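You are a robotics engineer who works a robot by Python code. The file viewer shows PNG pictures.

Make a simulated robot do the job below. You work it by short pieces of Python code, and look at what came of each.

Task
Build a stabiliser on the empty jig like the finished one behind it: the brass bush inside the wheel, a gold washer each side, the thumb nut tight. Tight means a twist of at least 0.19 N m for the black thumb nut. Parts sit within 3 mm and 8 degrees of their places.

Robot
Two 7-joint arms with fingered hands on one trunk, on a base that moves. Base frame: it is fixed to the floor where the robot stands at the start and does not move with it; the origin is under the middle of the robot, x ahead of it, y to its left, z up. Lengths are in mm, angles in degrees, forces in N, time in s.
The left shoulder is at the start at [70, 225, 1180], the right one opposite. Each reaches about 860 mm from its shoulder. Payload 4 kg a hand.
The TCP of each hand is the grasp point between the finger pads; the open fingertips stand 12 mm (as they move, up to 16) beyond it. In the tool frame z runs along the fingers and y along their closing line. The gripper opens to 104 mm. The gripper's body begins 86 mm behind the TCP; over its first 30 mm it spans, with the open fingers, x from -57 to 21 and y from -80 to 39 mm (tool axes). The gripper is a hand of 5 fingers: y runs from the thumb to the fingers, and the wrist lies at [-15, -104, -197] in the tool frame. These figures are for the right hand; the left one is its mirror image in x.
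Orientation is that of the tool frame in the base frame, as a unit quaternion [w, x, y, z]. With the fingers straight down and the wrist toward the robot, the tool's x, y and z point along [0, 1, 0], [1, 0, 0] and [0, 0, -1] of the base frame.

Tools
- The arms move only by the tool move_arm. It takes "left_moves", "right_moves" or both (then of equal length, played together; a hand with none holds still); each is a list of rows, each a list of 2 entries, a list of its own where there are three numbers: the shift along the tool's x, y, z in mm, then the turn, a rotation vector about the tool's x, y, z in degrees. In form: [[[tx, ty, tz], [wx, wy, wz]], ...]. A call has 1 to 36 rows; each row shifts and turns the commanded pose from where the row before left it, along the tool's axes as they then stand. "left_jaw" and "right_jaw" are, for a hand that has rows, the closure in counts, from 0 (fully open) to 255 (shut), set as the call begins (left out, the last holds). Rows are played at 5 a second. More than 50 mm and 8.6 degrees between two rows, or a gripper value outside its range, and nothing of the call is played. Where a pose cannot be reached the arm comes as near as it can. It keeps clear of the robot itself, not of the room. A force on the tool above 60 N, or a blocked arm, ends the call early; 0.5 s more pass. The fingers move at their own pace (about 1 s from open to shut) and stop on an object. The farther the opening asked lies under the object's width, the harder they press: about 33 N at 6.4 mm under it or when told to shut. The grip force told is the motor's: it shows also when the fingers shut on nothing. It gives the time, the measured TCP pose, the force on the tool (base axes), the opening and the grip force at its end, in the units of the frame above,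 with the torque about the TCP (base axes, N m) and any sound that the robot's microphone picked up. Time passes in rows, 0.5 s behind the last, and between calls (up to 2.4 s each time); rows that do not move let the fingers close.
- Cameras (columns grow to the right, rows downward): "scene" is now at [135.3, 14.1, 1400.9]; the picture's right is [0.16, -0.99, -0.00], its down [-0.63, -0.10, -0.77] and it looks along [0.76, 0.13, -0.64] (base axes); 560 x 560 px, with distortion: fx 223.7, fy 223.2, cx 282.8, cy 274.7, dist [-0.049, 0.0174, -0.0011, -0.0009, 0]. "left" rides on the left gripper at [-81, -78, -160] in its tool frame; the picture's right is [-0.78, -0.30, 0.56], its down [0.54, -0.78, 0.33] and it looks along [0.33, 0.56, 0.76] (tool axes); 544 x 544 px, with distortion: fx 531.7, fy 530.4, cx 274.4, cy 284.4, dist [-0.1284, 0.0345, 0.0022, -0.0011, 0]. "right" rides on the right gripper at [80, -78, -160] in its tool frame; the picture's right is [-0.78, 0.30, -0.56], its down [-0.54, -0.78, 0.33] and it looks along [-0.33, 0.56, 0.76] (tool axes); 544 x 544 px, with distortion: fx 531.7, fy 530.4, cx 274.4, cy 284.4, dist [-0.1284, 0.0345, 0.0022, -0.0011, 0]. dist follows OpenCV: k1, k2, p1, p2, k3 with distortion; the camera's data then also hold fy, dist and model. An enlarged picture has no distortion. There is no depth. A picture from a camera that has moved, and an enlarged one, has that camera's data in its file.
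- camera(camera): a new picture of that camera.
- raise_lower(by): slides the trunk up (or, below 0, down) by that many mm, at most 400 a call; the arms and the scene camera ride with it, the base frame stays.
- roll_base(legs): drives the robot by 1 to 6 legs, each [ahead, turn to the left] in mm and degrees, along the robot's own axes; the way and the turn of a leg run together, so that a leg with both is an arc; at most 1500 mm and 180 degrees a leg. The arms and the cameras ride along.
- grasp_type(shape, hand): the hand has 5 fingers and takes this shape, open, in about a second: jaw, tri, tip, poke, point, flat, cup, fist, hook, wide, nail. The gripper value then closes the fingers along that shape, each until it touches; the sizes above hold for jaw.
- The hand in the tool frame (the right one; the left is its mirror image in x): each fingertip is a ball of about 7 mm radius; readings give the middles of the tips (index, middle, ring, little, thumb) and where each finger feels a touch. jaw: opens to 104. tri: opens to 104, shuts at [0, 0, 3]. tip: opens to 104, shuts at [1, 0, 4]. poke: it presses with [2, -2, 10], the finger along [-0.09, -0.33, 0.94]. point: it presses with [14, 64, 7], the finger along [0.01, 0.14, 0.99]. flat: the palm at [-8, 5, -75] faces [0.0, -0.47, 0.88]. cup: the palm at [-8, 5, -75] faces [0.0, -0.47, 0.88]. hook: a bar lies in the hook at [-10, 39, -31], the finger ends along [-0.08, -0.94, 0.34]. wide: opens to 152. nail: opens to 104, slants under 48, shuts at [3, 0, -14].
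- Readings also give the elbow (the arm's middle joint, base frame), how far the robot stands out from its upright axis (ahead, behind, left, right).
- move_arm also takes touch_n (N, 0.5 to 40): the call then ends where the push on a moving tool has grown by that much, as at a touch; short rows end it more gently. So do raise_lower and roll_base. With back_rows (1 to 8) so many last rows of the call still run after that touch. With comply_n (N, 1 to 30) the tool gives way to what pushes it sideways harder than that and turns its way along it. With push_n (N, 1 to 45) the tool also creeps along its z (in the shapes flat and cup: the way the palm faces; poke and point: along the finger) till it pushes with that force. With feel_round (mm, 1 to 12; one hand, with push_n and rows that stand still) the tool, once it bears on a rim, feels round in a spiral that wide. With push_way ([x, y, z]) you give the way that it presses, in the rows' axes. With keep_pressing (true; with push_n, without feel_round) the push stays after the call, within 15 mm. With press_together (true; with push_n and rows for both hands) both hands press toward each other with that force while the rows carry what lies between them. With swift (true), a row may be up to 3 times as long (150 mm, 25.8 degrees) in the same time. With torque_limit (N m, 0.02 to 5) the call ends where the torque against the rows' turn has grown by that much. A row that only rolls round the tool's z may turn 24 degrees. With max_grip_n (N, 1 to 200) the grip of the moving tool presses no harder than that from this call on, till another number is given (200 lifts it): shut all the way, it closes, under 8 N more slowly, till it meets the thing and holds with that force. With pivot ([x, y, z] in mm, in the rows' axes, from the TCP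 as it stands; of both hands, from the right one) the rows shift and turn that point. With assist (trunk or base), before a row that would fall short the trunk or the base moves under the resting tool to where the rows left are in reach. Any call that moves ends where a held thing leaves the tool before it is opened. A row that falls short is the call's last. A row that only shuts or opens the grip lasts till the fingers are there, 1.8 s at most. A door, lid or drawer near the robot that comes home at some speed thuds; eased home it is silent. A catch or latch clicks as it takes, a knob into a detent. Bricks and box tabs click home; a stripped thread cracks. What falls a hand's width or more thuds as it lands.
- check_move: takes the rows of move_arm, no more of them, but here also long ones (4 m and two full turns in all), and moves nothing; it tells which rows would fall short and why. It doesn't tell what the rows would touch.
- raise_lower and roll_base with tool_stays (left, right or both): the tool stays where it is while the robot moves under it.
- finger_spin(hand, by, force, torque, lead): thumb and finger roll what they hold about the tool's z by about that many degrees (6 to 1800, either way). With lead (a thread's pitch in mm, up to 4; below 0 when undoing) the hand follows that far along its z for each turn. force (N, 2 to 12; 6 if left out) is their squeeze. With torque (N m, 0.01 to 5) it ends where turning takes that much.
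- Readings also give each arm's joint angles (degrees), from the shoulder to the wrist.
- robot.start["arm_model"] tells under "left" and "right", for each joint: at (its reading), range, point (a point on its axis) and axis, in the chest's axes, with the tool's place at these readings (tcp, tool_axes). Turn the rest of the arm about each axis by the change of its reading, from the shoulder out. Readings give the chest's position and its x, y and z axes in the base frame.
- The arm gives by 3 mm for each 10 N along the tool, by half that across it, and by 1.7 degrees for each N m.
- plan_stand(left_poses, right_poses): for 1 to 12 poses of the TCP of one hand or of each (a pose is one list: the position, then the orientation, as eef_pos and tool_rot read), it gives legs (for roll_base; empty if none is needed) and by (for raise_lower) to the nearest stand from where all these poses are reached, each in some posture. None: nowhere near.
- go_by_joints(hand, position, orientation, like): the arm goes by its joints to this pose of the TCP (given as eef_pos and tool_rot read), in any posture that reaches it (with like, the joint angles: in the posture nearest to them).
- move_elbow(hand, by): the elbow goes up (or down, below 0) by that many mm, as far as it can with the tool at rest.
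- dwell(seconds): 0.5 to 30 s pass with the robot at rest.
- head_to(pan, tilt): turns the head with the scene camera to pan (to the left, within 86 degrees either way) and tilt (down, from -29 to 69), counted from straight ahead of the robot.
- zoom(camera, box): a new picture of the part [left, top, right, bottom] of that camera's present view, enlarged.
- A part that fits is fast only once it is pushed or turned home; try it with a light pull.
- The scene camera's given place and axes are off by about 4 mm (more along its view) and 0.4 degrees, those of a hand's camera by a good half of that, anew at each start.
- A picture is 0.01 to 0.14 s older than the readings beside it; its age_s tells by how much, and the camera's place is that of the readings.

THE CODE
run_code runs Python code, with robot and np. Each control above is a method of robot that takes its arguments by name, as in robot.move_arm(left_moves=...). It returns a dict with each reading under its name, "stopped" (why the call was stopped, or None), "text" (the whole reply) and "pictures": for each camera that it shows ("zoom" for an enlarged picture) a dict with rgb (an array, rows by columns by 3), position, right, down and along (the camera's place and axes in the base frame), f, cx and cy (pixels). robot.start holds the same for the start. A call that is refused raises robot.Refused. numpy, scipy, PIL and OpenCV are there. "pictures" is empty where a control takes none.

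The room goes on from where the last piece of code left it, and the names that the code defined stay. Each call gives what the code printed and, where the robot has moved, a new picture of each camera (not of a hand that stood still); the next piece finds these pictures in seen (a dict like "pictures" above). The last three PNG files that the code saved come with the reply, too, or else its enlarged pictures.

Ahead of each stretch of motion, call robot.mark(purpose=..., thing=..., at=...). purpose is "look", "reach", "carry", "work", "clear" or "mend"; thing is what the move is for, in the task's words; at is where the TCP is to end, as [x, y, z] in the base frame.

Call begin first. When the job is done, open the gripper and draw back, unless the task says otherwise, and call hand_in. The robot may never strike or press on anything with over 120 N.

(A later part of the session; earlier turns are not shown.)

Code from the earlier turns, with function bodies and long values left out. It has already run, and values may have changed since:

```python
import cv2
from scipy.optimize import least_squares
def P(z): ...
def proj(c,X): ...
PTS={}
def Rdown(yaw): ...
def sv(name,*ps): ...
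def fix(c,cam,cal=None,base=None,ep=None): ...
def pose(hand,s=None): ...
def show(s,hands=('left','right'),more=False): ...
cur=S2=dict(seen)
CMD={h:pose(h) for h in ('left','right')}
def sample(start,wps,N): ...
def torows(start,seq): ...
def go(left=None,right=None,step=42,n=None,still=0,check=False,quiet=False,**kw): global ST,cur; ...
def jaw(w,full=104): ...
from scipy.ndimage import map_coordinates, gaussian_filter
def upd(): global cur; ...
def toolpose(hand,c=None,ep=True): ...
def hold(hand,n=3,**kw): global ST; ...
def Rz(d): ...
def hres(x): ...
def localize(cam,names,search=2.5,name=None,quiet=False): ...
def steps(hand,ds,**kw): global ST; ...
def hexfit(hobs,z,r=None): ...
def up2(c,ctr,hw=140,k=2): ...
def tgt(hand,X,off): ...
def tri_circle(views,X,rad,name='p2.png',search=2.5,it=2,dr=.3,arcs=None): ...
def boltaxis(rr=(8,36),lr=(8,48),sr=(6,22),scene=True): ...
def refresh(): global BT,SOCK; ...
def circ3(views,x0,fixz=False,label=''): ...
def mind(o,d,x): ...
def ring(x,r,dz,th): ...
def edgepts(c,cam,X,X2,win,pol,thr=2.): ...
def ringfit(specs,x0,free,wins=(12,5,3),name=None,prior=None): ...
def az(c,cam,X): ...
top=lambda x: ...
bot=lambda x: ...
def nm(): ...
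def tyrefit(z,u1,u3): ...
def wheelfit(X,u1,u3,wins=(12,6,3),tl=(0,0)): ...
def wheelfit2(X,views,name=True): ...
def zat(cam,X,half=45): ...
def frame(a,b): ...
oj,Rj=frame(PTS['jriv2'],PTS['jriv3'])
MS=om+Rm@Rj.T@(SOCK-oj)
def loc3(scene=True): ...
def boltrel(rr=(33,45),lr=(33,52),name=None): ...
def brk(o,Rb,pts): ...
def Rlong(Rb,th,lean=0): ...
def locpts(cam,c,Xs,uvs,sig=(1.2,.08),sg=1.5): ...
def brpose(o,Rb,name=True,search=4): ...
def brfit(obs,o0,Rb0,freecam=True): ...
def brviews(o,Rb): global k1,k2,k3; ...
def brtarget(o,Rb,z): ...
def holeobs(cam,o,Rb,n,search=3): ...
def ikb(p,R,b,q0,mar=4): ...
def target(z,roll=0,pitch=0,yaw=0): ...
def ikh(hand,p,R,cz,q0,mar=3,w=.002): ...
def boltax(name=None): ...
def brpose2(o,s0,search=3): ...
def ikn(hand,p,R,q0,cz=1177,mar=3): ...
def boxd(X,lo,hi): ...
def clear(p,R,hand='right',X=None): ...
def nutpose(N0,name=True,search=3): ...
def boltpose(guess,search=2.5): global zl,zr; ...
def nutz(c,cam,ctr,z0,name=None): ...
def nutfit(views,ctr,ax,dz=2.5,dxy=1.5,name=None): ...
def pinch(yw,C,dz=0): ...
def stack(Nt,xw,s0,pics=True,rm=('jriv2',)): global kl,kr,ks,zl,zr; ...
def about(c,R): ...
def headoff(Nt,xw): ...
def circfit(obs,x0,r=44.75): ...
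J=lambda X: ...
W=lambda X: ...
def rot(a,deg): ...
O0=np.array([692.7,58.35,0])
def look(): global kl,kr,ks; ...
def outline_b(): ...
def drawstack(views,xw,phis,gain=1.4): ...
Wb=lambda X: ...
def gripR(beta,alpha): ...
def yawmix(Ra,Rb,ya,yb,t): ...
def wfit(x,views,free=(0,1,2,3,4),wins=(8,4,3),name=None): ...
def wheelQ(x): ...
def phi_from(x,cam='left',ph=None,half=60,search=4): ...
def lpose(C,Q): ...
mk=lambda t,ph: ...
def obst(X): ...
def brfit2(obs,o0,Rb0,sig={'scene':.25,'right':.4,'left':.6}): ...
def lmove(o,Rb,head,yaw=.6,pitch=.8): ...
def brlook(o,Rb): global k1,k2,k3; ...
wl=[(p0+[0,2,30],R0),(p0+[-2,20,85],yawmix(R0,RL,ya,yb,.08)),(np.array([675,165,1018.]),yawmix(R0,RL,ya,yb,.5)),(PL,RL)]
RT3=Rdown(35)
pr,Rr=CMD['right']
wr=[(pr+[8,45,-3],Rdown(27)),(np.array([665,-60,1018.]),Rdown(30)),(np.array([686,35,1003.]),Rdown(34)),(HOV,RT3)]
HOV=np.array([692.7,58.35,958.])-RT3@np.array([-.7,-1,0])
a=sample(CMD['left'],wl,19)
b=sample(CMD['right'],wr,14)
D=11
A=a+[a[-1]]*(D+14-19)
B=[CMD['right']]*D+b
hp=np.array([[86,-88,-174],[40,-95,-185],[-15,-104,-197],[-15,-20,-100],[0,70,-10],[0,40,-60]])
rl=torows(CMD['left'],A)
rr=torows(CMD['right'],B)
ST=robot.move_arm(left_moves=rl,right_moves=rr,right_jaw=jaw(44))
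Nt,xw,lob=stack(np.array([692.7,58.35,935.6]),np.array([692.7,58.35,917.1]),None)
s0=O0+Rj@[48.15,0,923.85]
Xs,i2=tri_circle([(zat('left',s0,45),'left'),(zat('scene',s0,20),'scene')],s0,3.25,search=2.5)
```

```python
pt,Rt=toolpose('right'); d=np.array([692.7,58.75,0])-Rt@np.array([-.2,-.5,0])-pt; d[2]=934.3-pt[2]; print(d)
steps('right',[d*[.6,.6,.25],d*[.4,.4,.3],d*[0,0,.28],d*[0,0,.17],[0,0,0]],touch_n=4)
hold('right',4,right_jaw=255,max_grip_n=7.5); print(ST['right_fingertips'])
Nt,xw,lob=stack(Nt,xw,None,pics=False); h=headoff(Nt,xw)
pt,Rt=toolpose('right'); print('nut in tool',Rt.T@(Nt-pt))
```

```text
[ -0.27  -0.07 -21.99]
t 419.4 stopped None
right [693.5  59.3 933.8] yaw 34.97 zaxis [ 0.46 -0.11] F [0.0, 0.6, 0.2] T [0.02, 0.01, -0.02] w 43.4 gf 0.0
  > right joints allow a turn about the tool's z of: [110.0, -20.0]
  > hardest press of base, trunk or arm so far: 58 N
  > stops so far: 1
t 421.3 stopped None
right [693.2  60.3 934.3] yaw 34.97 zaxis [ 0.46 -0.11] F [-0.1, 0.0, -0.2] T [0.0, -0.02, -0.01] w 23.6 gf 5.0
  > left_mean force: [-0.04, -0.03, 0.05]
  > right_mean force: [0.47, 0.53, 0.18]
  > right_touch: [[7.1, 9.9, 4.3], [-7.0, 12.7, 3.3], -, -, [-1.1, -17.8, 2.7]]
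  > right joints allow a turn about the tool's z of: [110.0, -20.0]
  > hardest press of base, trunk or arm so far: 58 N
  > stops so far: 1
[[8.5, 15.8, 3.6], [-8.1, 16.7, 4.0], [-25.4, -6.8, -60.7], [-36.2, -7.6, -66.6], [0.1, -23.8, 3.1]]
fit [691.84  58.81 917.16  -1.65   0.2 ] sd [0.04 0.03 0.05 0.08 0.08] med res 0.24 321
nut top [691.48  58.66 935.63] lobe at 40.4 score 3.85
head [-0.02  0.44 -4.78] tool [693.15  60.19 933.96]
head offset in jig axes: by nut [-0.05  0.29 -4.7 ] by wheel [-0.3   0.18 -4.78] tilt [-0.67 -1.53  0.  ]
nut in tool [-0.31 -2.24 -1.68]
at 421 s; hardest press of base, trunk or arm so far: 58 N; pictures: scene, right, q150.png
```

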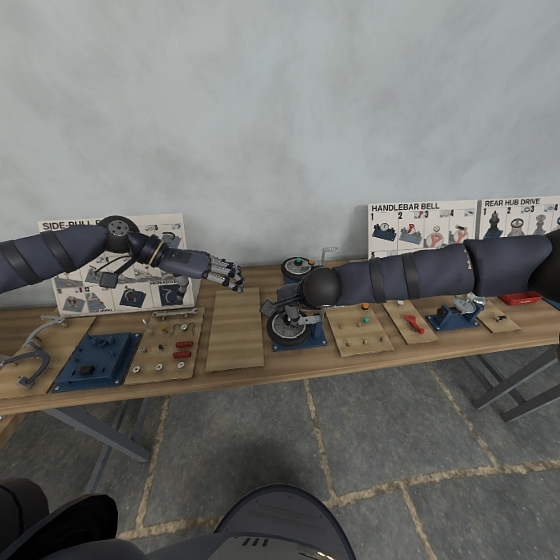

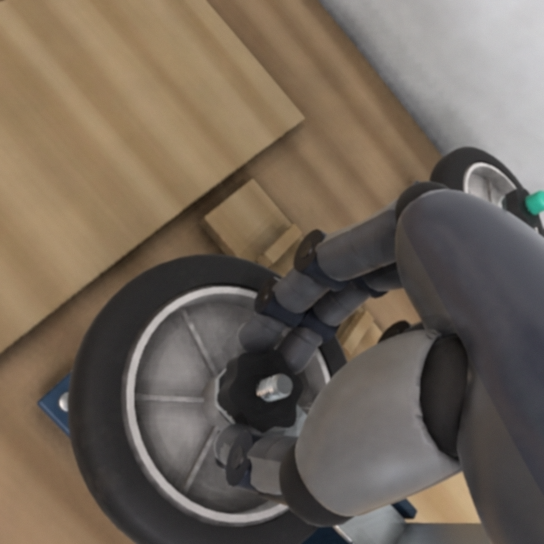

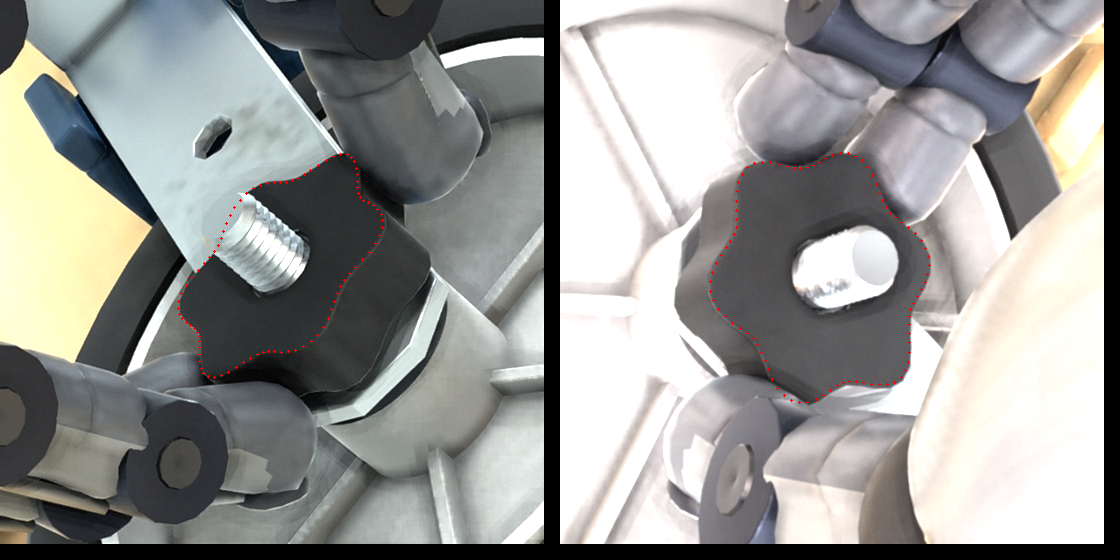

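```python
robot.mark(purpose='work',thing='thumb nut',at=[694,59,934])
steps('right',[[.7,0,0],[.7,0,0]]+[[0,0,0]]*6,right_jaw=255,max_grip_n=22); print(ST['right_fingertips'])
Nt,xw,lob=stack(Nt+[1,0,0],xw,None,pics=False); h=headoff(Nt,xw)
pt,Rt=toolpose('right'); print('nut in tool',Rt.T@(Nt-pt))
```

```text
t 423.0 stopped None
right [694.5  61.6 933.7] yaw 34.97 zaxis [ 0.51 -0.01] F [-0.9, 0.5, -0.6] T [-0.01, 0.0, 0.0] w 21.7 gf 16.9
  > left_mean force: [0.05, -0.1, 0.03]
  > right_mean force: [-0.89, 1.3, -0.13]
  > right_touch: [[7.8, 11.0, 4.2], [-7.8, 11.8, 3.9], -, -, [-0.8, -18.0, 3.3]]
  > right joints allow a turn about the tool's z of: [100.0, -20.0]
  > hardest press of base, trunk or arm so far: 58 N
  > stops so far: 1
[[8.2, 14.5, 3.4], [-10.2, 16.3, 3.8], [-26.5, -4.4, -65.2], [-37.5, -4.9, -69.7], [1.3, -23.2, 3.5]]
fit [692.68  58.8  917.06  -0.31   0.45] sd [0.04 0.03 0.05 0.09 0.08] med res 0.25 319
nut top [692.87  58.59 935.42] lobe at 39.1 score 3.76
head [ 0.06  0.28 -4.89] tool [694.28  60.16 933.99]
head offset in jig axes: by nut [ 0.28  0.38 -4.93] by wheel [-0.14  0.21 -4.89] tilt [-0.52 -0.17  0.  ]
nut in tool [-0.48 -2.05 -1.44]
at 423 s; hardest press of base, trunk or arm so far: 58 N; pictures: scene, q151.png
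```

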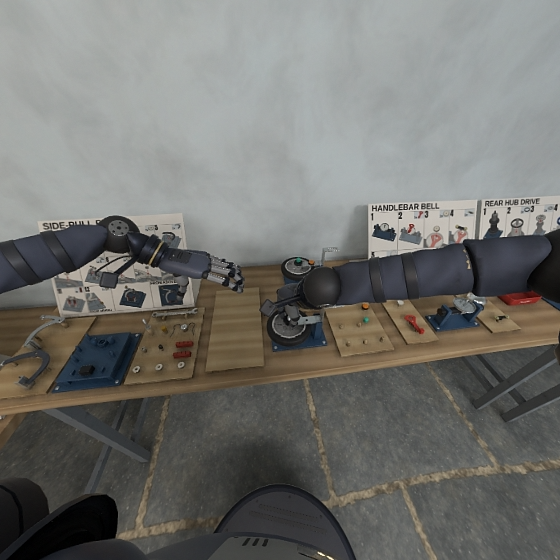

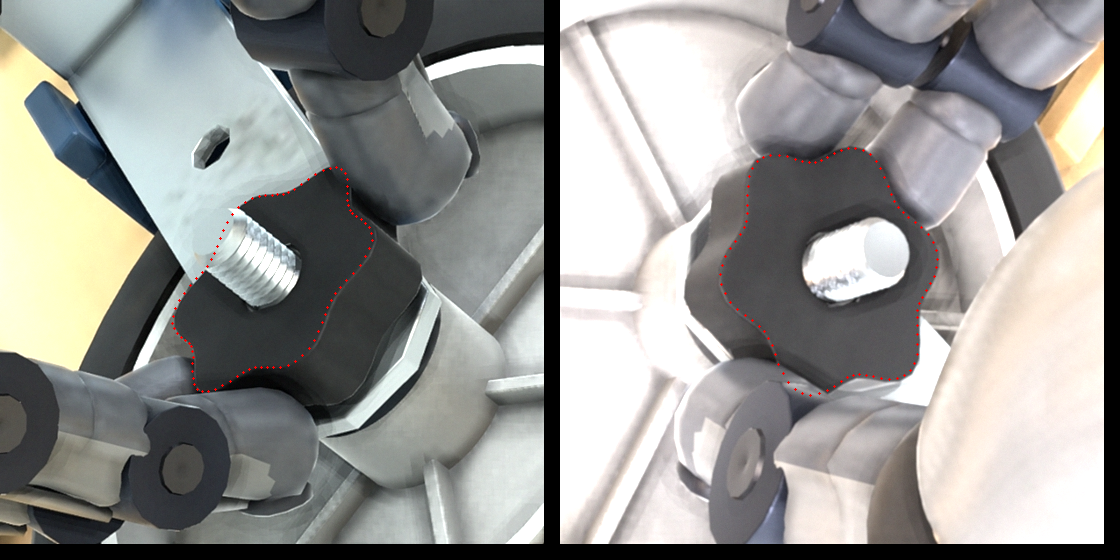

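```python
rows=[[[.25,0,0],[0,0,1.5]]]*2+[[[0,0,0],[0,0,1.5]]]*22
ST=robot.move_arm(right_moves=rows,pivot=[-.45,-2.0,3.5],torque_limit=0.14,touch_n=5); show(ST,('right',),more=True); CMD['right']=pose('right')
Nt,xw,lob=stack(Nt,xw,None,pics=False); h=headoff(Nt,xw)
pt,Rt=toolpose('right'); print('nut in tool',Rt.T@(Nt-pt))
```

```text
t 425.9 stopped stopped in row 10 (right hand): the torque grew by the amount asked; the commanded pose is now the measured one
right [695.   59.9 934.1] yaw 21.35 zaxis [ 0.12 -0.22] F [-0.3, 2.0, 0.6] T [0.02, 0.03, 0.17] w 18.5 gf 21.8
  tips [[8.9, 14.1, 4.9], [-7.7, 16.0, 4.5], [-26.5, -4.4, -65.2], [-37.5, -4.9, -69.7], [-2.0, -23.5, 3.0]] q [104.4, 11.7, -114.5, 103.4, -121.3, 56.6, -94.5] elbow [565.5, -276.9, 1255.1]
  > right_touch: [[7.4, 11.0, 4.5], [-5.6, 13.8, 3.6], -, -, [-1.6, -18.0, 2.7]]
  > right joints allow a turn about the tool's z of: [90.0, -40.0]
  > hardest press of base, trunk or arm so far: 58 N
  > stops so far: 1
  > stopped in row 10 (right hand): the torque grew by the amount asked; the commanded pose is now the measured one
fit [693.34  58.95 917.55   0.5    0.42] sd [0.04 0.04 0.06 0.08 0.08] med res 0.24 332
nut top [693.47  58.95 936.19] lobe at 37.0 score 3.94
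head [ 0.25  0.45 -4.4 ] tool [694.83  60.33 934.29]
head offset in jig axes: by nut [-0.12  0.37 -4.15] by wheel [-0.24  0.44 -4.4 ] tilt [-0.26  0.6   0.  ]
nut in tool [-0.8  -1.77 -1.9 ]
at 426 s; hardest press of base, trunk or arm so far: 58 N; pictures: scene, right, q152.png
```

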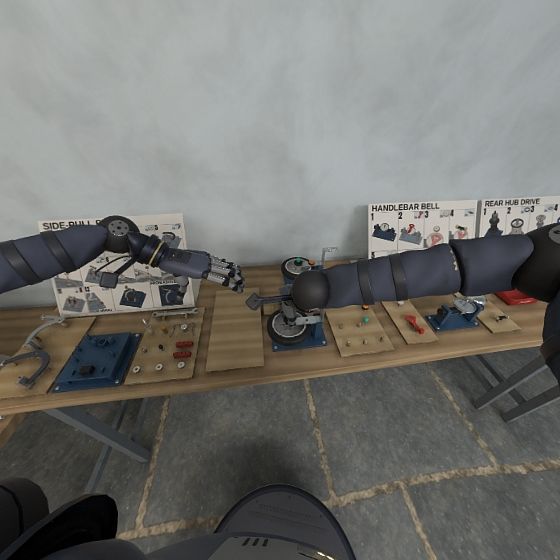

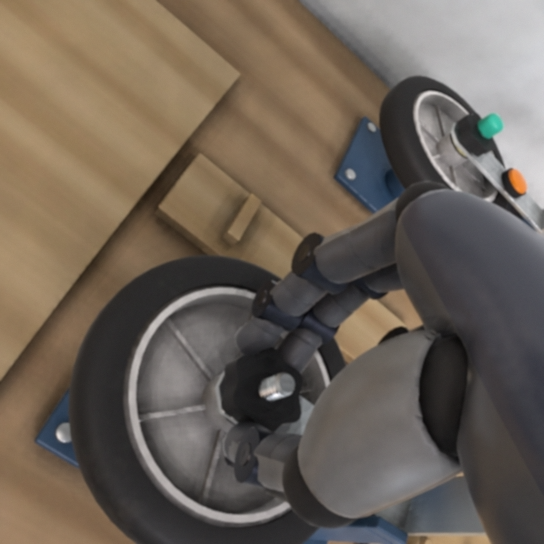

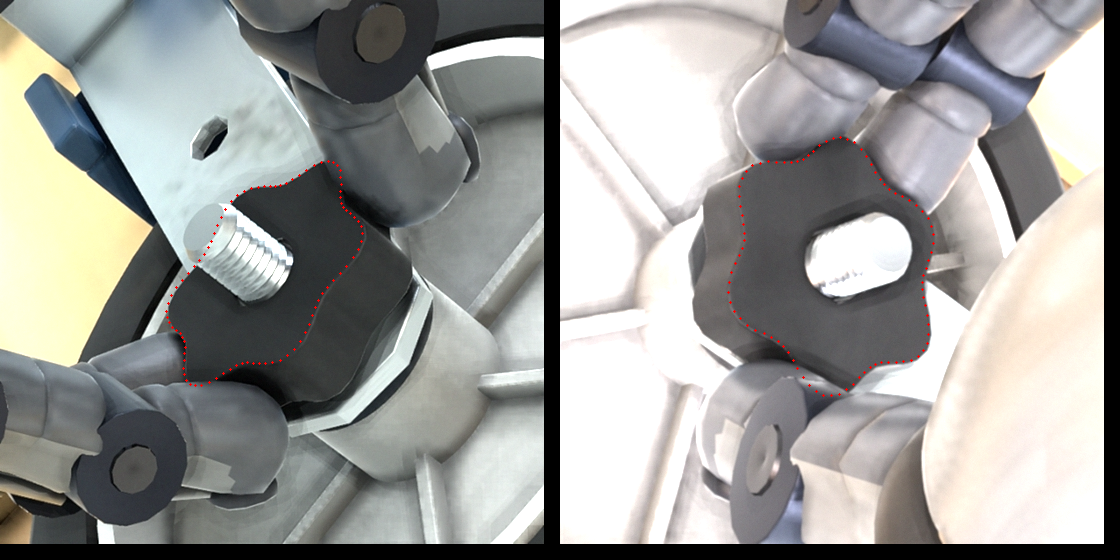

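```python
T0=[robot.dwell(seconds=.5)['right_ft_torque'][2] for i in range(2)]; print('before',T0)
lim=float(np.clip(0.245-np.mean(T0+[0.16]),0.06,0.13)); print('limit',lim)
rows=[[[.12,0,.1],[0,0,1.2]]]*6+[[[0,0,.02],[0,0,1.2]]]*14
ST=robot.move_arm(right_moves=rows,pivot=[-.8,-1.8,3.5],torque_limit=lim,touch_n=4); show(ST,('right',),more=True); CMD['right']=pose('right')
T1=[ST['right_ft_torque'][2]]
for i in range(2):
    s=robot.dwell(seconds=.5); T1.append(s['right_ft_torque'][2])
print('loaded',T1,s['right_mean force'],s['right_fingertips'])
if np.mean(T1)>=0.225:
    ST=robot.move_arm(right_moves=[[[0,0,0],[0,0,-3.5]]]*4,pivot=[-.8,-1.8,3.5]); show(ST,('right',),more=True); CMD['right']=pose('right')
Nt,xw,lob=stack(Nt,xw,None,pics=False); h=headoff(Nt,xw)
```

```text
before [0.15, 0.22]
limit 0.06833333333333333
t 431.1 stopped stopped in row 12 (right hand): the torque grew by the amount asked; the commanded pose is now the measured one
right [695.2  59.7 933.6] yaw 8.76 zaxis [0.07 0.09] F [2.8, -0.5, 0.5] T [-0.03, -0.04, 0.28] w 18.6 gf 22.0
  tips [[7.5, 15.0, 4.0], [-7.7, 16.0, 4.5], [-26.5, -4.4, -65.2], [-37.5, -4.9, -69.7], [1.0, -22.5, 3.1]] q [103.9, 8.4, -113.6, 102.4, -121.0, 65.5, -82.8] elbow [568.4, -256.3, 1252.6]
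  > right_touch: [[6.4, 10.6, 4.0], [-5.5, 13.0, 4.1], -, -, [1.3, -18.6, 3.8]]
  > right joints allow a turn about the tool's z of: [80.0, -50.0]
  > hardest press of base, trunk or arm so far: 58 N
  > stops so far: 1
  > stopped in row 12 (right hand): the torque grew by the amount asked; the commanded pose is now the measured one
loaded [0.28, 0.25, 0.24] [2.64, -0.76, 0.4] [[7.5, 15.0, 4.0], [-7.7, 16.0, 4.5], [-26.5, -4.4, -65.2], [-37.5, -4.9, -69.7], [1.0, -22.5, 3.1]]
t 433.3 stopped None
right [693.5  59.9 934.9] yaw 22.59 zaxis [ 0.19 -0.13] F [0.9, -1.0, -0.3] T [0.01, -0.06, 0.03] w 18.3 gf 22.4
  tips [[7.5, 15.0, 4.0], [-7.6, 14.5, 3.5], [-26.5, -4.4, -65.2], [-37.5, -4.9, -69.7], [5.2, -23.0, 3.2]] q [104.2, 12.1, -114.3, 103.6, -121.6, 56.1, -95.8] elbow [566.2, -280.2, 1251.2]
  > right_touch: [[6.7, 10.9, 4.0], [-6.7, 10.6, 4.5], -, -, [4.2, -18.1, 3.8]]
  > right joints allow a turn about the tool's z of: [90.0, -40.0]
  > hardest press of base, trunk or arm so far: 58 N
  > stops so far: 1
fit [691.95  59.37 917.29  -0.91   0.35] sd [0.04 0.04 0.06 0.09 0.08] med res 0.25 329
nut top [691.4   59.42 936.  ] lobe at 25.4 score 3.73
head [-0.33  0.92 -4.66] tool [695.07  59.03 932.87]
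head offset in jig axes: by nut [-0.87 -0.25 -4.34] by wheel [-0.86  0.02 -4.66] tilt [-0.59 -0.77  0.  ]
at 433 s; hardest press of base, trunk or arm so far: 58 N; pictures: scene, q153.png
```

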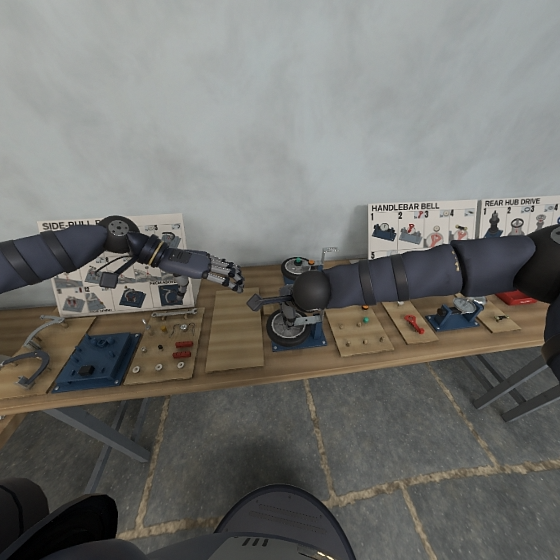

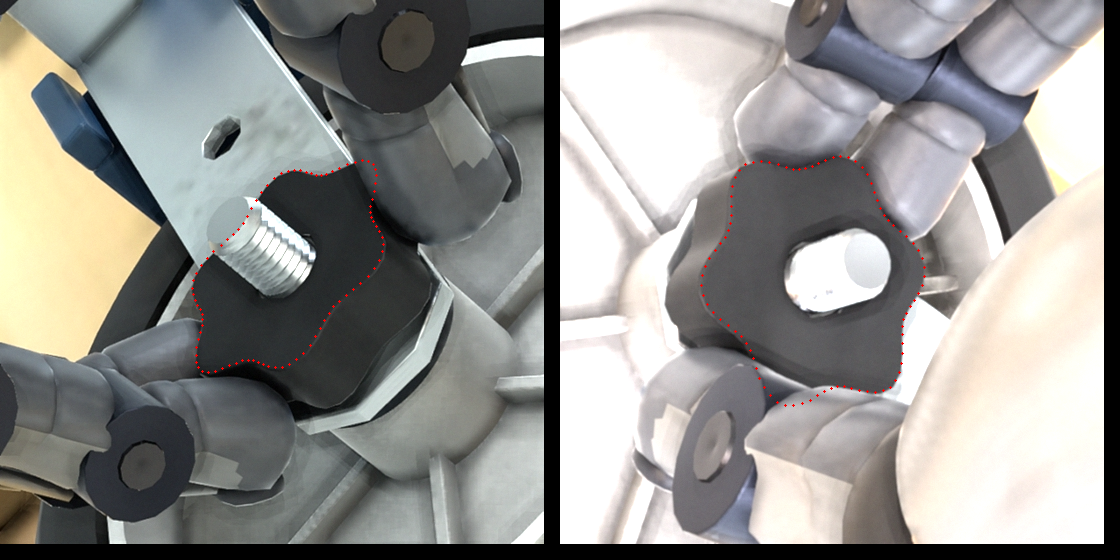

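```python
p0,R0=CMD['right']
robot.mark(purpose='clear',thing='thumb nut',at=(p0+[0,0,70]).round(0).tolist())
hold('right',2,right_jaw=jaw(46))
go(right=[(p0+[0,0,25],R0),(p0+[8,-4,72],R0)],n=5)
upd(); localize('left',['jriv1','jriv2'],search=3); localize('scene',['jriv2','jriv3','mriv1','mriv2'],search=4); localize('right',['jriv2','mriv1'],search=3.5)
kl=zat('left',[692,52,905],100); ks=zat('scene',[700,30,915],45); kr=zat('right',[690,55,925],120)
xw=wfit(np.array([692.7,58.4,917.1,0,0]),[(kl,'left'),(ks,'scene'),(kr,'right')])
Nt,lob=nutfit([(zat('left',Nt,45),'left'),(zat('right',Nt,60),'right')],[692.7,58.5,935.5],[0,0,1],dz=1,dxy=1); h=headoff(Nt,xw)
sv(nm(),kl,ks,kr)
sv(nm(),zat('scene',PTS['cap'],14),zat('scene',MS+[0,-20,45],14),zat('right',MS+[0,-15,45],45))
```

```text
t 435.0 stopped None
right [693.4  61.3 934.4] yaw 22.43 zaxis [ 0.13 -0.22] F [0.4, -0.1, 0.5] T [-0.03, 0.02, -0.01] w 45.7 gf 0.0
  > left_mean force: [0.07, 0.07, -0.03]
  > right_mean force: [0.66, -0.35, -0.34]
  > right joints allow a turn about the tool's z of: [90.0, -40.0]
  > hardest press of base, trunk or arm so far: 58 N
  > stops so far: 1
t 436.4 stopped None
right [ 701.9   56.9 1005.8] yaw 22.27 zaxis [ 0.03 -0.16] F [0.6, 0.3, 0.0] T [-0.02, 0.03, 0.02] w 45.7 gf 0.1
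  > right joints allow a turn about the tool's z of: [120.0, -40.0]
  > hardest press of base, trunk or arm so far: 58 N
  > stops so far: 1
left epoch [-0.8   0.04  0.11  0.    0.05  0.  ] res px {'jriv1': 0.5, 'jriv2': 0.5}
scene epoch [ 0.06 -0.17  0.05 -0.03 -0.02 -0.02] res px {'jriv2': 0.3, 'jriv3': 0.4, 'mriv1': 5.5, 'mriv2': 0.9}
right epoch [ 1.04  0.19  6.63 -0.03 -0.    0.98] res px {'jriv2': 3.1, 'mriv1': 4.0}
fit [692.57  59.23 917.    -0.17   0.63] sd [0.05 0.05 0.06 0.07 0.06] med res 0.16 324
nut top [692.73  58.74 935.02] lobe at 25.1 score 2.86
head offset in jig axes: by nut [ 0.21  0.13 -5.32] by wheel [-0.51  0.12 -4.94] tilt [-0.65  0.02  0.  ]
at 436 s; hardest press of base, trunk or arm so far: 58 N; pictures: scene, right, q154.png, q155.png
```

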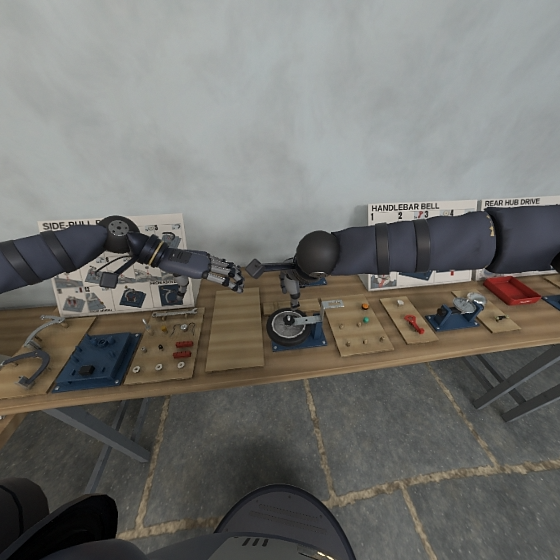

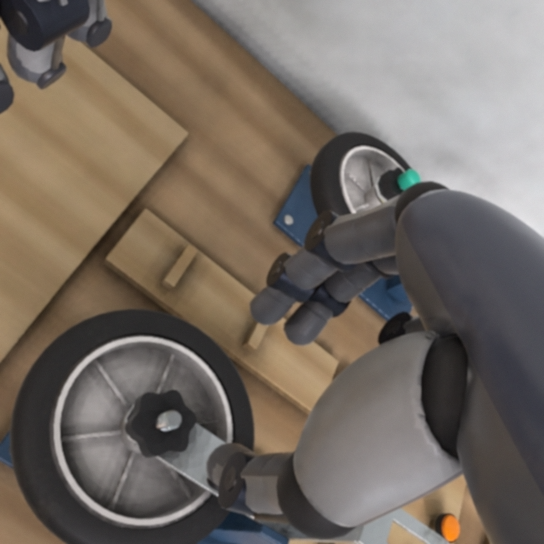

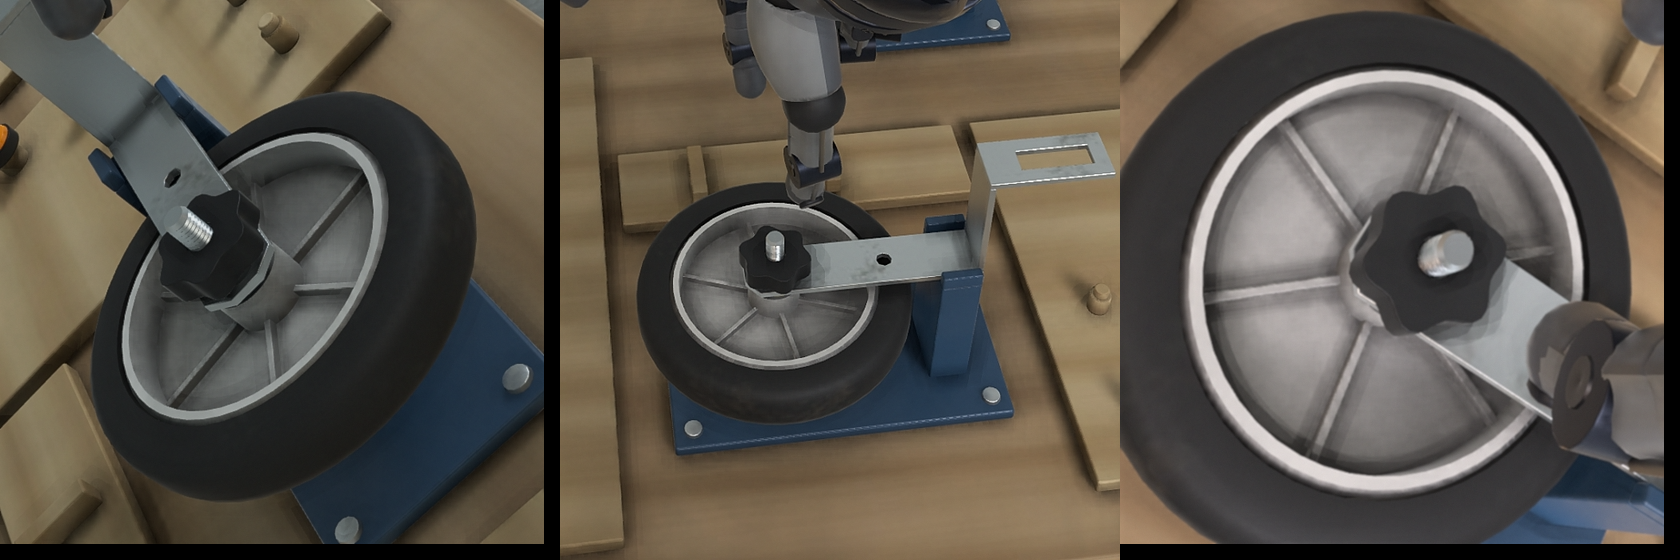

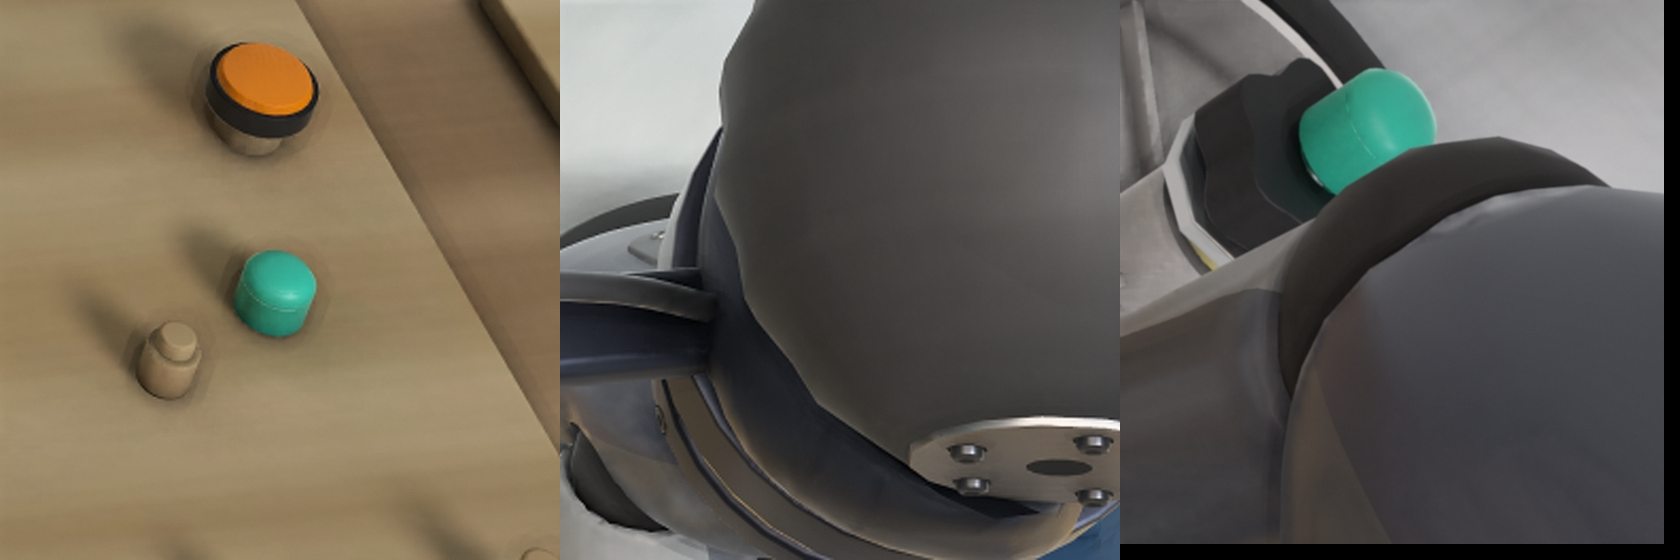

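```python
localize('scene',['jriv2','jriv3','peg2','peg4','mriv2'],search=4)
c=zat('scene',PTS['cap'],14)
def capdraw(c,cam,base,h=14.,hc=9.5,gain=1.):
    im=np.clip(c['rgb']*gain,0,255).astype(np.uint8); th=np.radians(np.arange(0,360,10.))
    for r_,z in ((7.2,0),(7.2,hc),(0,h)):
        for u,v in proj(fix(c,cam),np.array(base)+np.stack([r_*np.cos(th),r_*np.sin(th),0*th+z],1)): cv2.circle(im,(int(u),int(v)),1,(255,0,0),-1)
    return im
sv(nm(),capdraw(c,'scene',[785.5,-168.5,858]))
RC=Rdown(25); CAP=np.array([785.5,-168.5,869.5]); p0,R0=CMD['right']
wc=[(np.array([760,10,1012.]),R0),(np.array([795,-90,1000.]),Rdown(24)),(np.array([789,-158,945.]),RC),(CAP+[1,.5,22],RC)]
print([round(clear(p,R)) for p,R in sample(CMD['right'],wc+[(CAP,RC)],20)]); go(right=wc,n=13,check=True)
```

```text
scene epoch [ 0.01 -0.14  0.18 -0.01  0.   -0.  ] res px {'jriv2': 0.4, 'jriv3': 0.2, 'peg2': 0.4, 'peg4': 0.7, 'mriv2': 0.4}
[63, 55, 45, 34, 24, 20, 19, 17, 14, 18, 34, 53, 63, 70, 75, 78, 80, 74, 66, 61]
13 rows every row is in reach
right fingertips at the last pose, as now bent (base frame): [[811.0, -148.0, 886.0], [818.0, -163.0, 886.0], [791.0, -193.0, 945.0], [795.0, -204.0, 952.0], [758.0, -181.0, 887.0]]
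at 436 s; hardest press of base, trunk or arm so far: 58 N; pictures: scene, q156.png
```

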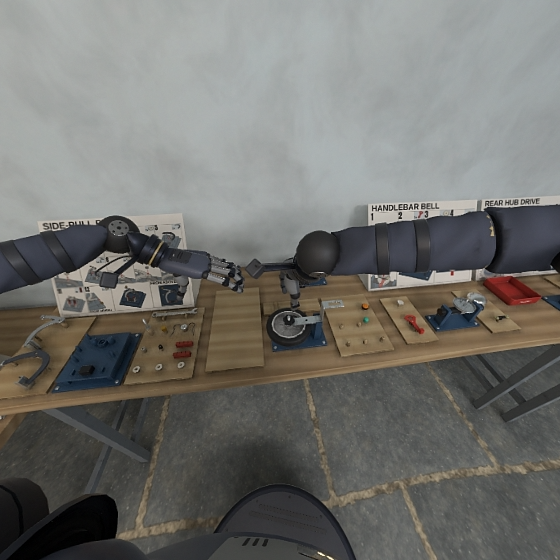

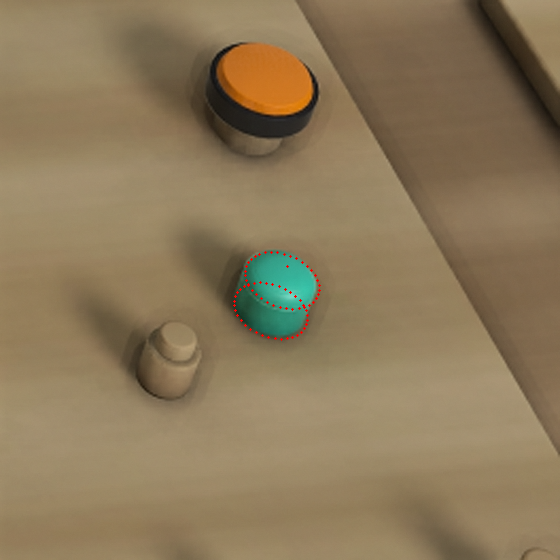

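```python
CAP=np.array([785.6,-168.2,869.5]); wc[-1]=(CAP+[0,0,20],RC)
robot.mark(purpose='reach',thing='green cap',at=CAP.round(0).tolist())
ST=robot.grasp_type(shape='tip',hand='right')
go(right=wc,n=13,right_jaw=jaw(26),max_grip_n=4); print(ST['right_fingertips'])
upd(); localize('right',['peg1','peg2','mriv2'],search=4,name=nm()); localize('scene',['jriv2','jriv3','mriv1','mriv2'],search=4)
pt,Rt=toolpose('right'); print(pt)
kr=zat('right',CAP,90)
sv(nm(),capdraw(kr,'right',[*CAP[:2],858]),zat('scene',MS+[0,-20,45],14),cur['right'])
```

```text
t 440.3 stopped None
right [ 785.7 -167.5  887. ] yaw 24.75 zaxis [-0.03  0.16] F [-0.2, 0.2, -0.3] T [-0.03, 0.0, 0.0] w 26.5 gf 0.1
  > right joints allow a turn about the tool's z of: [170.0, -10.0]
  > hardest press of base, trunk or arm so far: 58 N
  > stops so far: 1
[[0.9, 21.0, 4.1], [-8.7, -4.1, -47.1], [-25.9, -7.1, -56.1], [-36.3, -7.8, -62.0], [0.1, -21.3, 2.7]]
right epoch [ 0.37 -0.87  0.15  0.02  0.02  0.  ] res px {'peg1': 5.8, 'peg2': 2.1, 'mriv2': 1.7}
scene epoch [-0.01 -0.1   0.11 -0.    0.   -0.  ] res px {'jriv2': 0.5, 'jriv3': 0.2, 'mriv1': 0.3, 'mriv2': 0.4}
[ 786.38 -169.09  887.8 ]
at 440 s; hardest press of base, trunk or arm so far: 58 N; pictures: scene, right, q157.png, q158.png
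```

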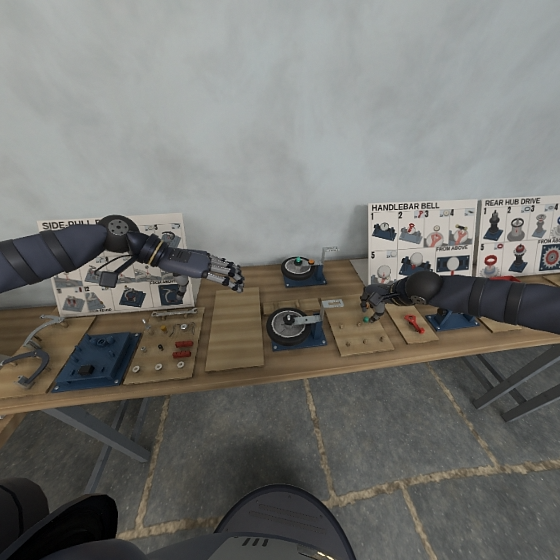

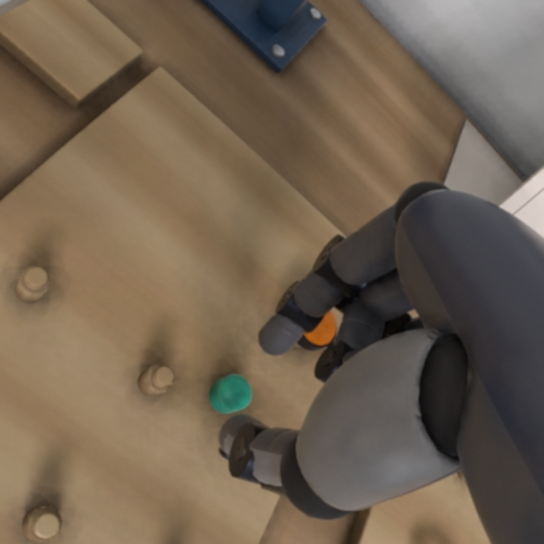

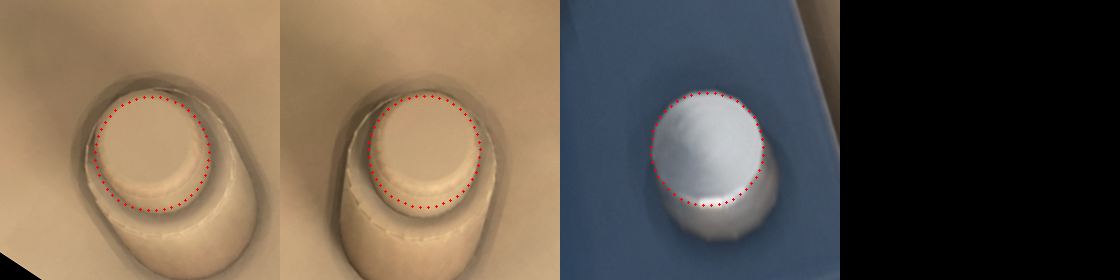

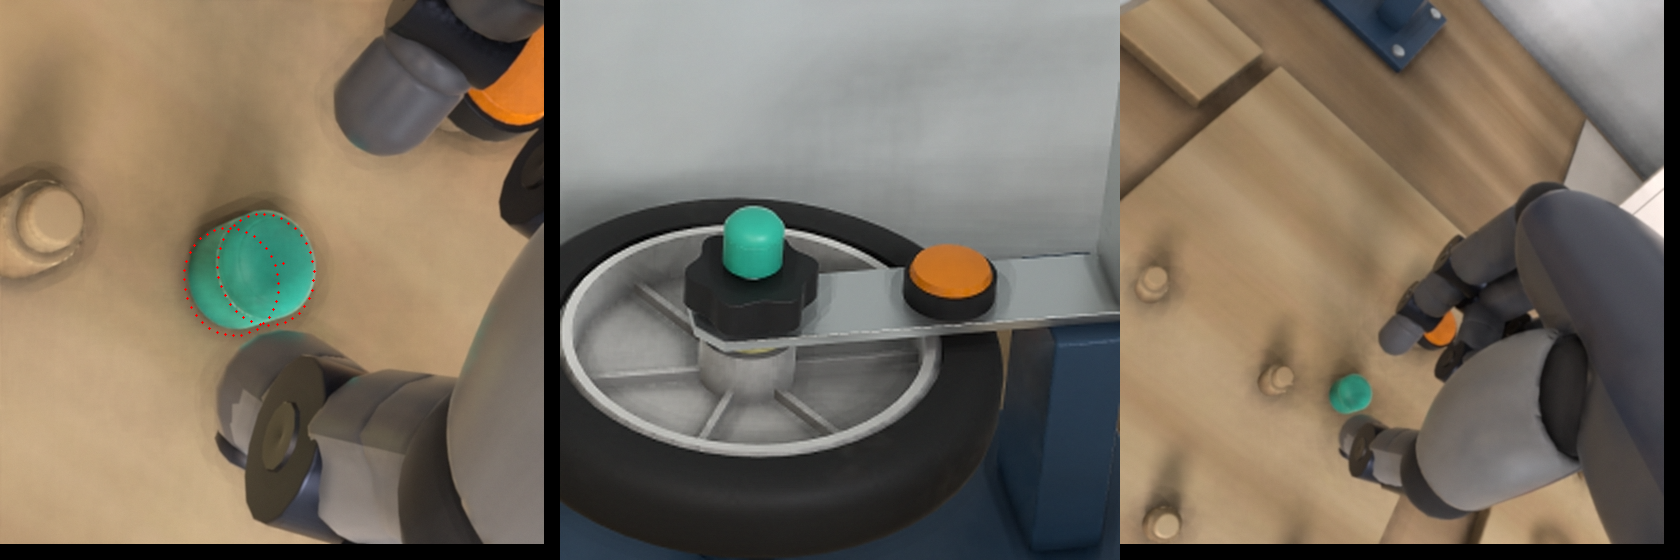

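```python
def cappts(r=7.0,hc=9.5,hd=4.):
    th=np.radians(np.arange(0,360,6.)); L=[(r,0),(r,hc)]+[(r*np.cos(a),hc+hd*np.sin(a)) for a in np.radians([20,40,60,80])]
    return np.vstack([np.stack([a*np.cos(th),a*np.sin(th),0*th+z],1) for a,z in L])
def greenc(c,X,cam):
    im=c['rgb'].astype(float); g=gaussian_filter(im[...,1]-im[...,0]*.5-im[...,0]*.5,1)/(gaussian_filter(im.mean(2),1)+10)
    m=(g>.33).astype(np.uint8); cs,_=cv2.findContours(m,cv2.RETR_EXTERNAL,cv2.CHAIN_APPROX_NONE); uv=proj(fix(c,cam),X)
    cs=[k for k in cs if len(k)>40]; k=min(cs,key=lambda k:np.linalg.norm(k[:,0].mean(0)-uv)); return k[:,0].astype(float)
def capfit(views,x0,free,shape=(7.,9.5,4.),name=None,keep=None):
    x0=np.array(list(x0)+[0]*(5-len(x0))+list(shape),float); Cs=[greenc(c,x0[:3]+[0,0,7],cam)[::3] for c,cam in views]
    def hull(x,c,cam): return cv2.convexHull(proj(fix(c,cam),x[:3]+cappts(*x[5:])@wheelQ(x).T).astype(np.float32))
    def res(y):
        x=x0.copy(); x[list(free)]=y; r=[]
        for (c,cam),C in zip(views,Cs):
            h=hull(x,c,cam); d=np.array([cv2.pointPolygonTest(h,(float(u),float(v)),True) for u,v in C]); r.append(np.where(d>2.5,2.5+(d-2.5)*.05,d))
        return np.concatenate(r+[(y-x0[list(free)])*.1])
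    s=least_squares(res,x0[list(free)],loss='soft_l1',diff_step=None,jac=lambda y:np.stack([(res(y+e*.02)-res(y-e*.02))/.04 for e in np.eye(len(y))],1)); x=x0.copy(); x[list(free)]=s.x
    print('cap',x,'med %.2f'%np.median(abs(s.fun)))
    if name:
        ims=[]
        for (c,cam),C in zip(views,Cs):
            im=np.clip(c['rgb']*1.3,0,255).astype(np.uint8); cv2.polylines(im,[hull(x,c,cam).round().astype(np.int32)],True,(255,0,0),1); ims.append(im)
        sv(name,*ims)
    return x
kr=zat('right',CAP,45); ks=zat('scene',CAP,10); km=zat('scene',MS+[0,0,55],10)
xc=capfit([(kr,'right'),(ks,'scene')],[785.8,-167.8,858],(0,1,5,6,7),name=nm()); CSH=tuple(xc[5:])
xc=capfit([(kr,'right')],xc[:3],(0,1),CSH)
xm=capfit([(km,'scene')],[952.5,62.8,938],(1,2),CSH,name=nm()); print('model cap bottom over socket',xm[2]-MS[2])
print('cap in tool',Rt.T@(xc[:3]-pt))
```

```text
cap [ 786.24 -167.89  858.      0.      0.      6.89    9.2     2.58] med 0.54
cap [ 786.24 -167.88  858.      0.      0.      6.89    9.2     2.58] med 0.41
cap [952.5   62.96 938.95   0.     0.     6.89   9.2    2.58] med 1.52
model cap bottom over socket 50.22220773755362
cap in tool [ 1.05  0.42 29.8 ]
at 440 s; hardest press of base, trunk or arm so far: 58 N; pictures: q159.png, q160.png
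```

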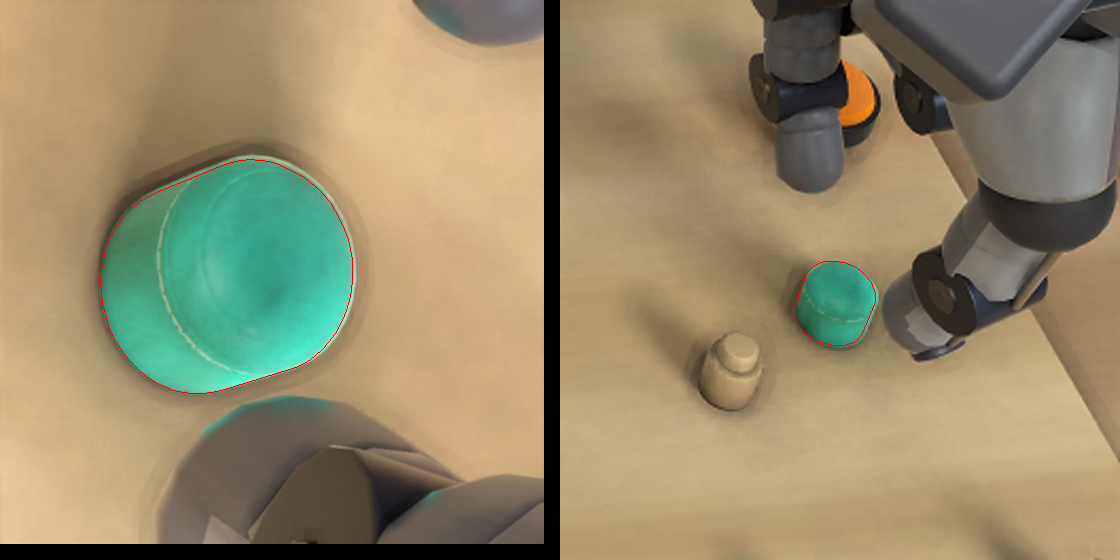

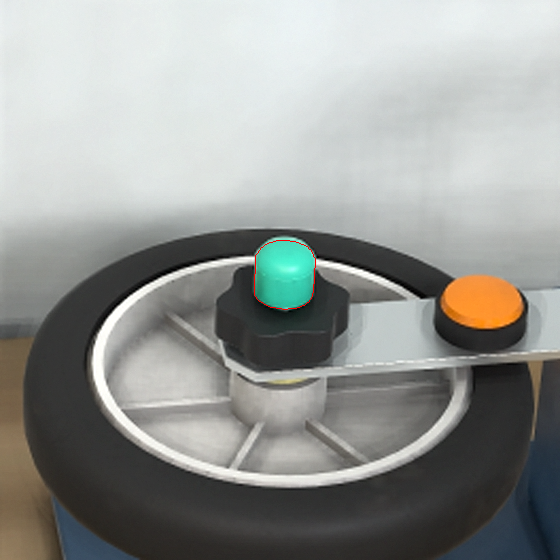

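```python
d=Rt@np.array([.6,.7,0]); d[2]=869.2-pt[2]
steps('right',[d*[.7,.7,.3],d*[.3,.3,.35],d*[0,0,.22],d*[0,0,.13],[0,0,0]],touch_n=3)
hold('right',3,right_jaw=255,max_grip_n=4); print(ST['right_fingertips'])
upd(); localize('right',['peg2','mriv2'],search=4); pt,Rt=toolpose('right'); print(pt)
sv(nm(),zat('right',CAP,60),zat('scene',CAP,12))
p0,R0=CMD['right']; off=R0@np.array([.5,-.5,0]); hov=np.array([692.7,58.6,946.4+7+11.3])-off
wp=[(p0+[0,0,25],R0),(p0+[2,25,90],R0),(np.array([785,-70,1008.]),Rdown(22)),(np.array([735,25,1005.]),Rdown(19)),(np.array([698,55,985.]),Rdown(17)),(hov,Rdown(17))]
print([round(clear(p,R)) for p,R in sample(CMD['right'],wp,20)]); go(right=wp,n=15,check=True)
```

```text
t 441.6 stopped None
right [ 786.8 -167.1  871.7] yaw 24.75 zaxis [-0.1   0.06] F [0.2, 0.0, 2.1] T [0.01, 0.05, 0.0] w 26.5 gf 0.0
  > right_touch: [-, -, -, -, [3.3, -24.0, 11.5]]
  > right joints allow a turn about the tool's z of: [170.0, -10.0]
  > hardest press of base, trunk or arm so far: 58 N
  > stops so far: 1
t 443.4 stopped None
right [ 786.9 -167.   869.9] yaw 24.75 zaxis [-0.03  0.16] F [1.4, 0.8, 1.7] T [0.02, -0.03, -0.01] w 12.1 gf 3.9
  > left_mean force: [-0.01, 0.03, 0.02]
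  > right_mean force: [0.47, 0.17, 2.76]
  > right_touch: [[1.6, 9.9, 7.0], -, -, -, [0.0, -5.8, 2.9]]
  > right joints allow a turn about the tool's z of: [170.0, -10.0]
  > hardest press of base, trunk or arm so far: 58 N
  > stops so far: 1
[[2.0, 13.2, 4.0], [-9.1, -3.4, -53.6], [-24.5, -7.2, -61.3], [-36.4, -7.5, -66.2], [-0.5, -12.4, 3.4]]
right epoch [-0.36 -0.19  0.22 -0.    0.03  0.02] res px {'peg2': 0.3, 'mriv2': 0.8}
[ 787.87 -167.64  868.88]
[67, 76, 79, 76, 69, 62, 56, 42, 23, 16, 16, 15, 15, 21, 36, 51, 50, 46, 40, 35]
15 rows every row is in reach
right fingertips at the last pose, as now bent (base frame): [[706.0, 63.0, 960.0], [694.0, 49.0, 1018.0], [695.0, 32.0, 1026.0], [698.0, 22.0, 1031.0], [683.0, 55.0, 961.0]]
at 443 s; hardest press of base, trunk or arm so far: 58 N; pictures: scene, right, q161.png
```

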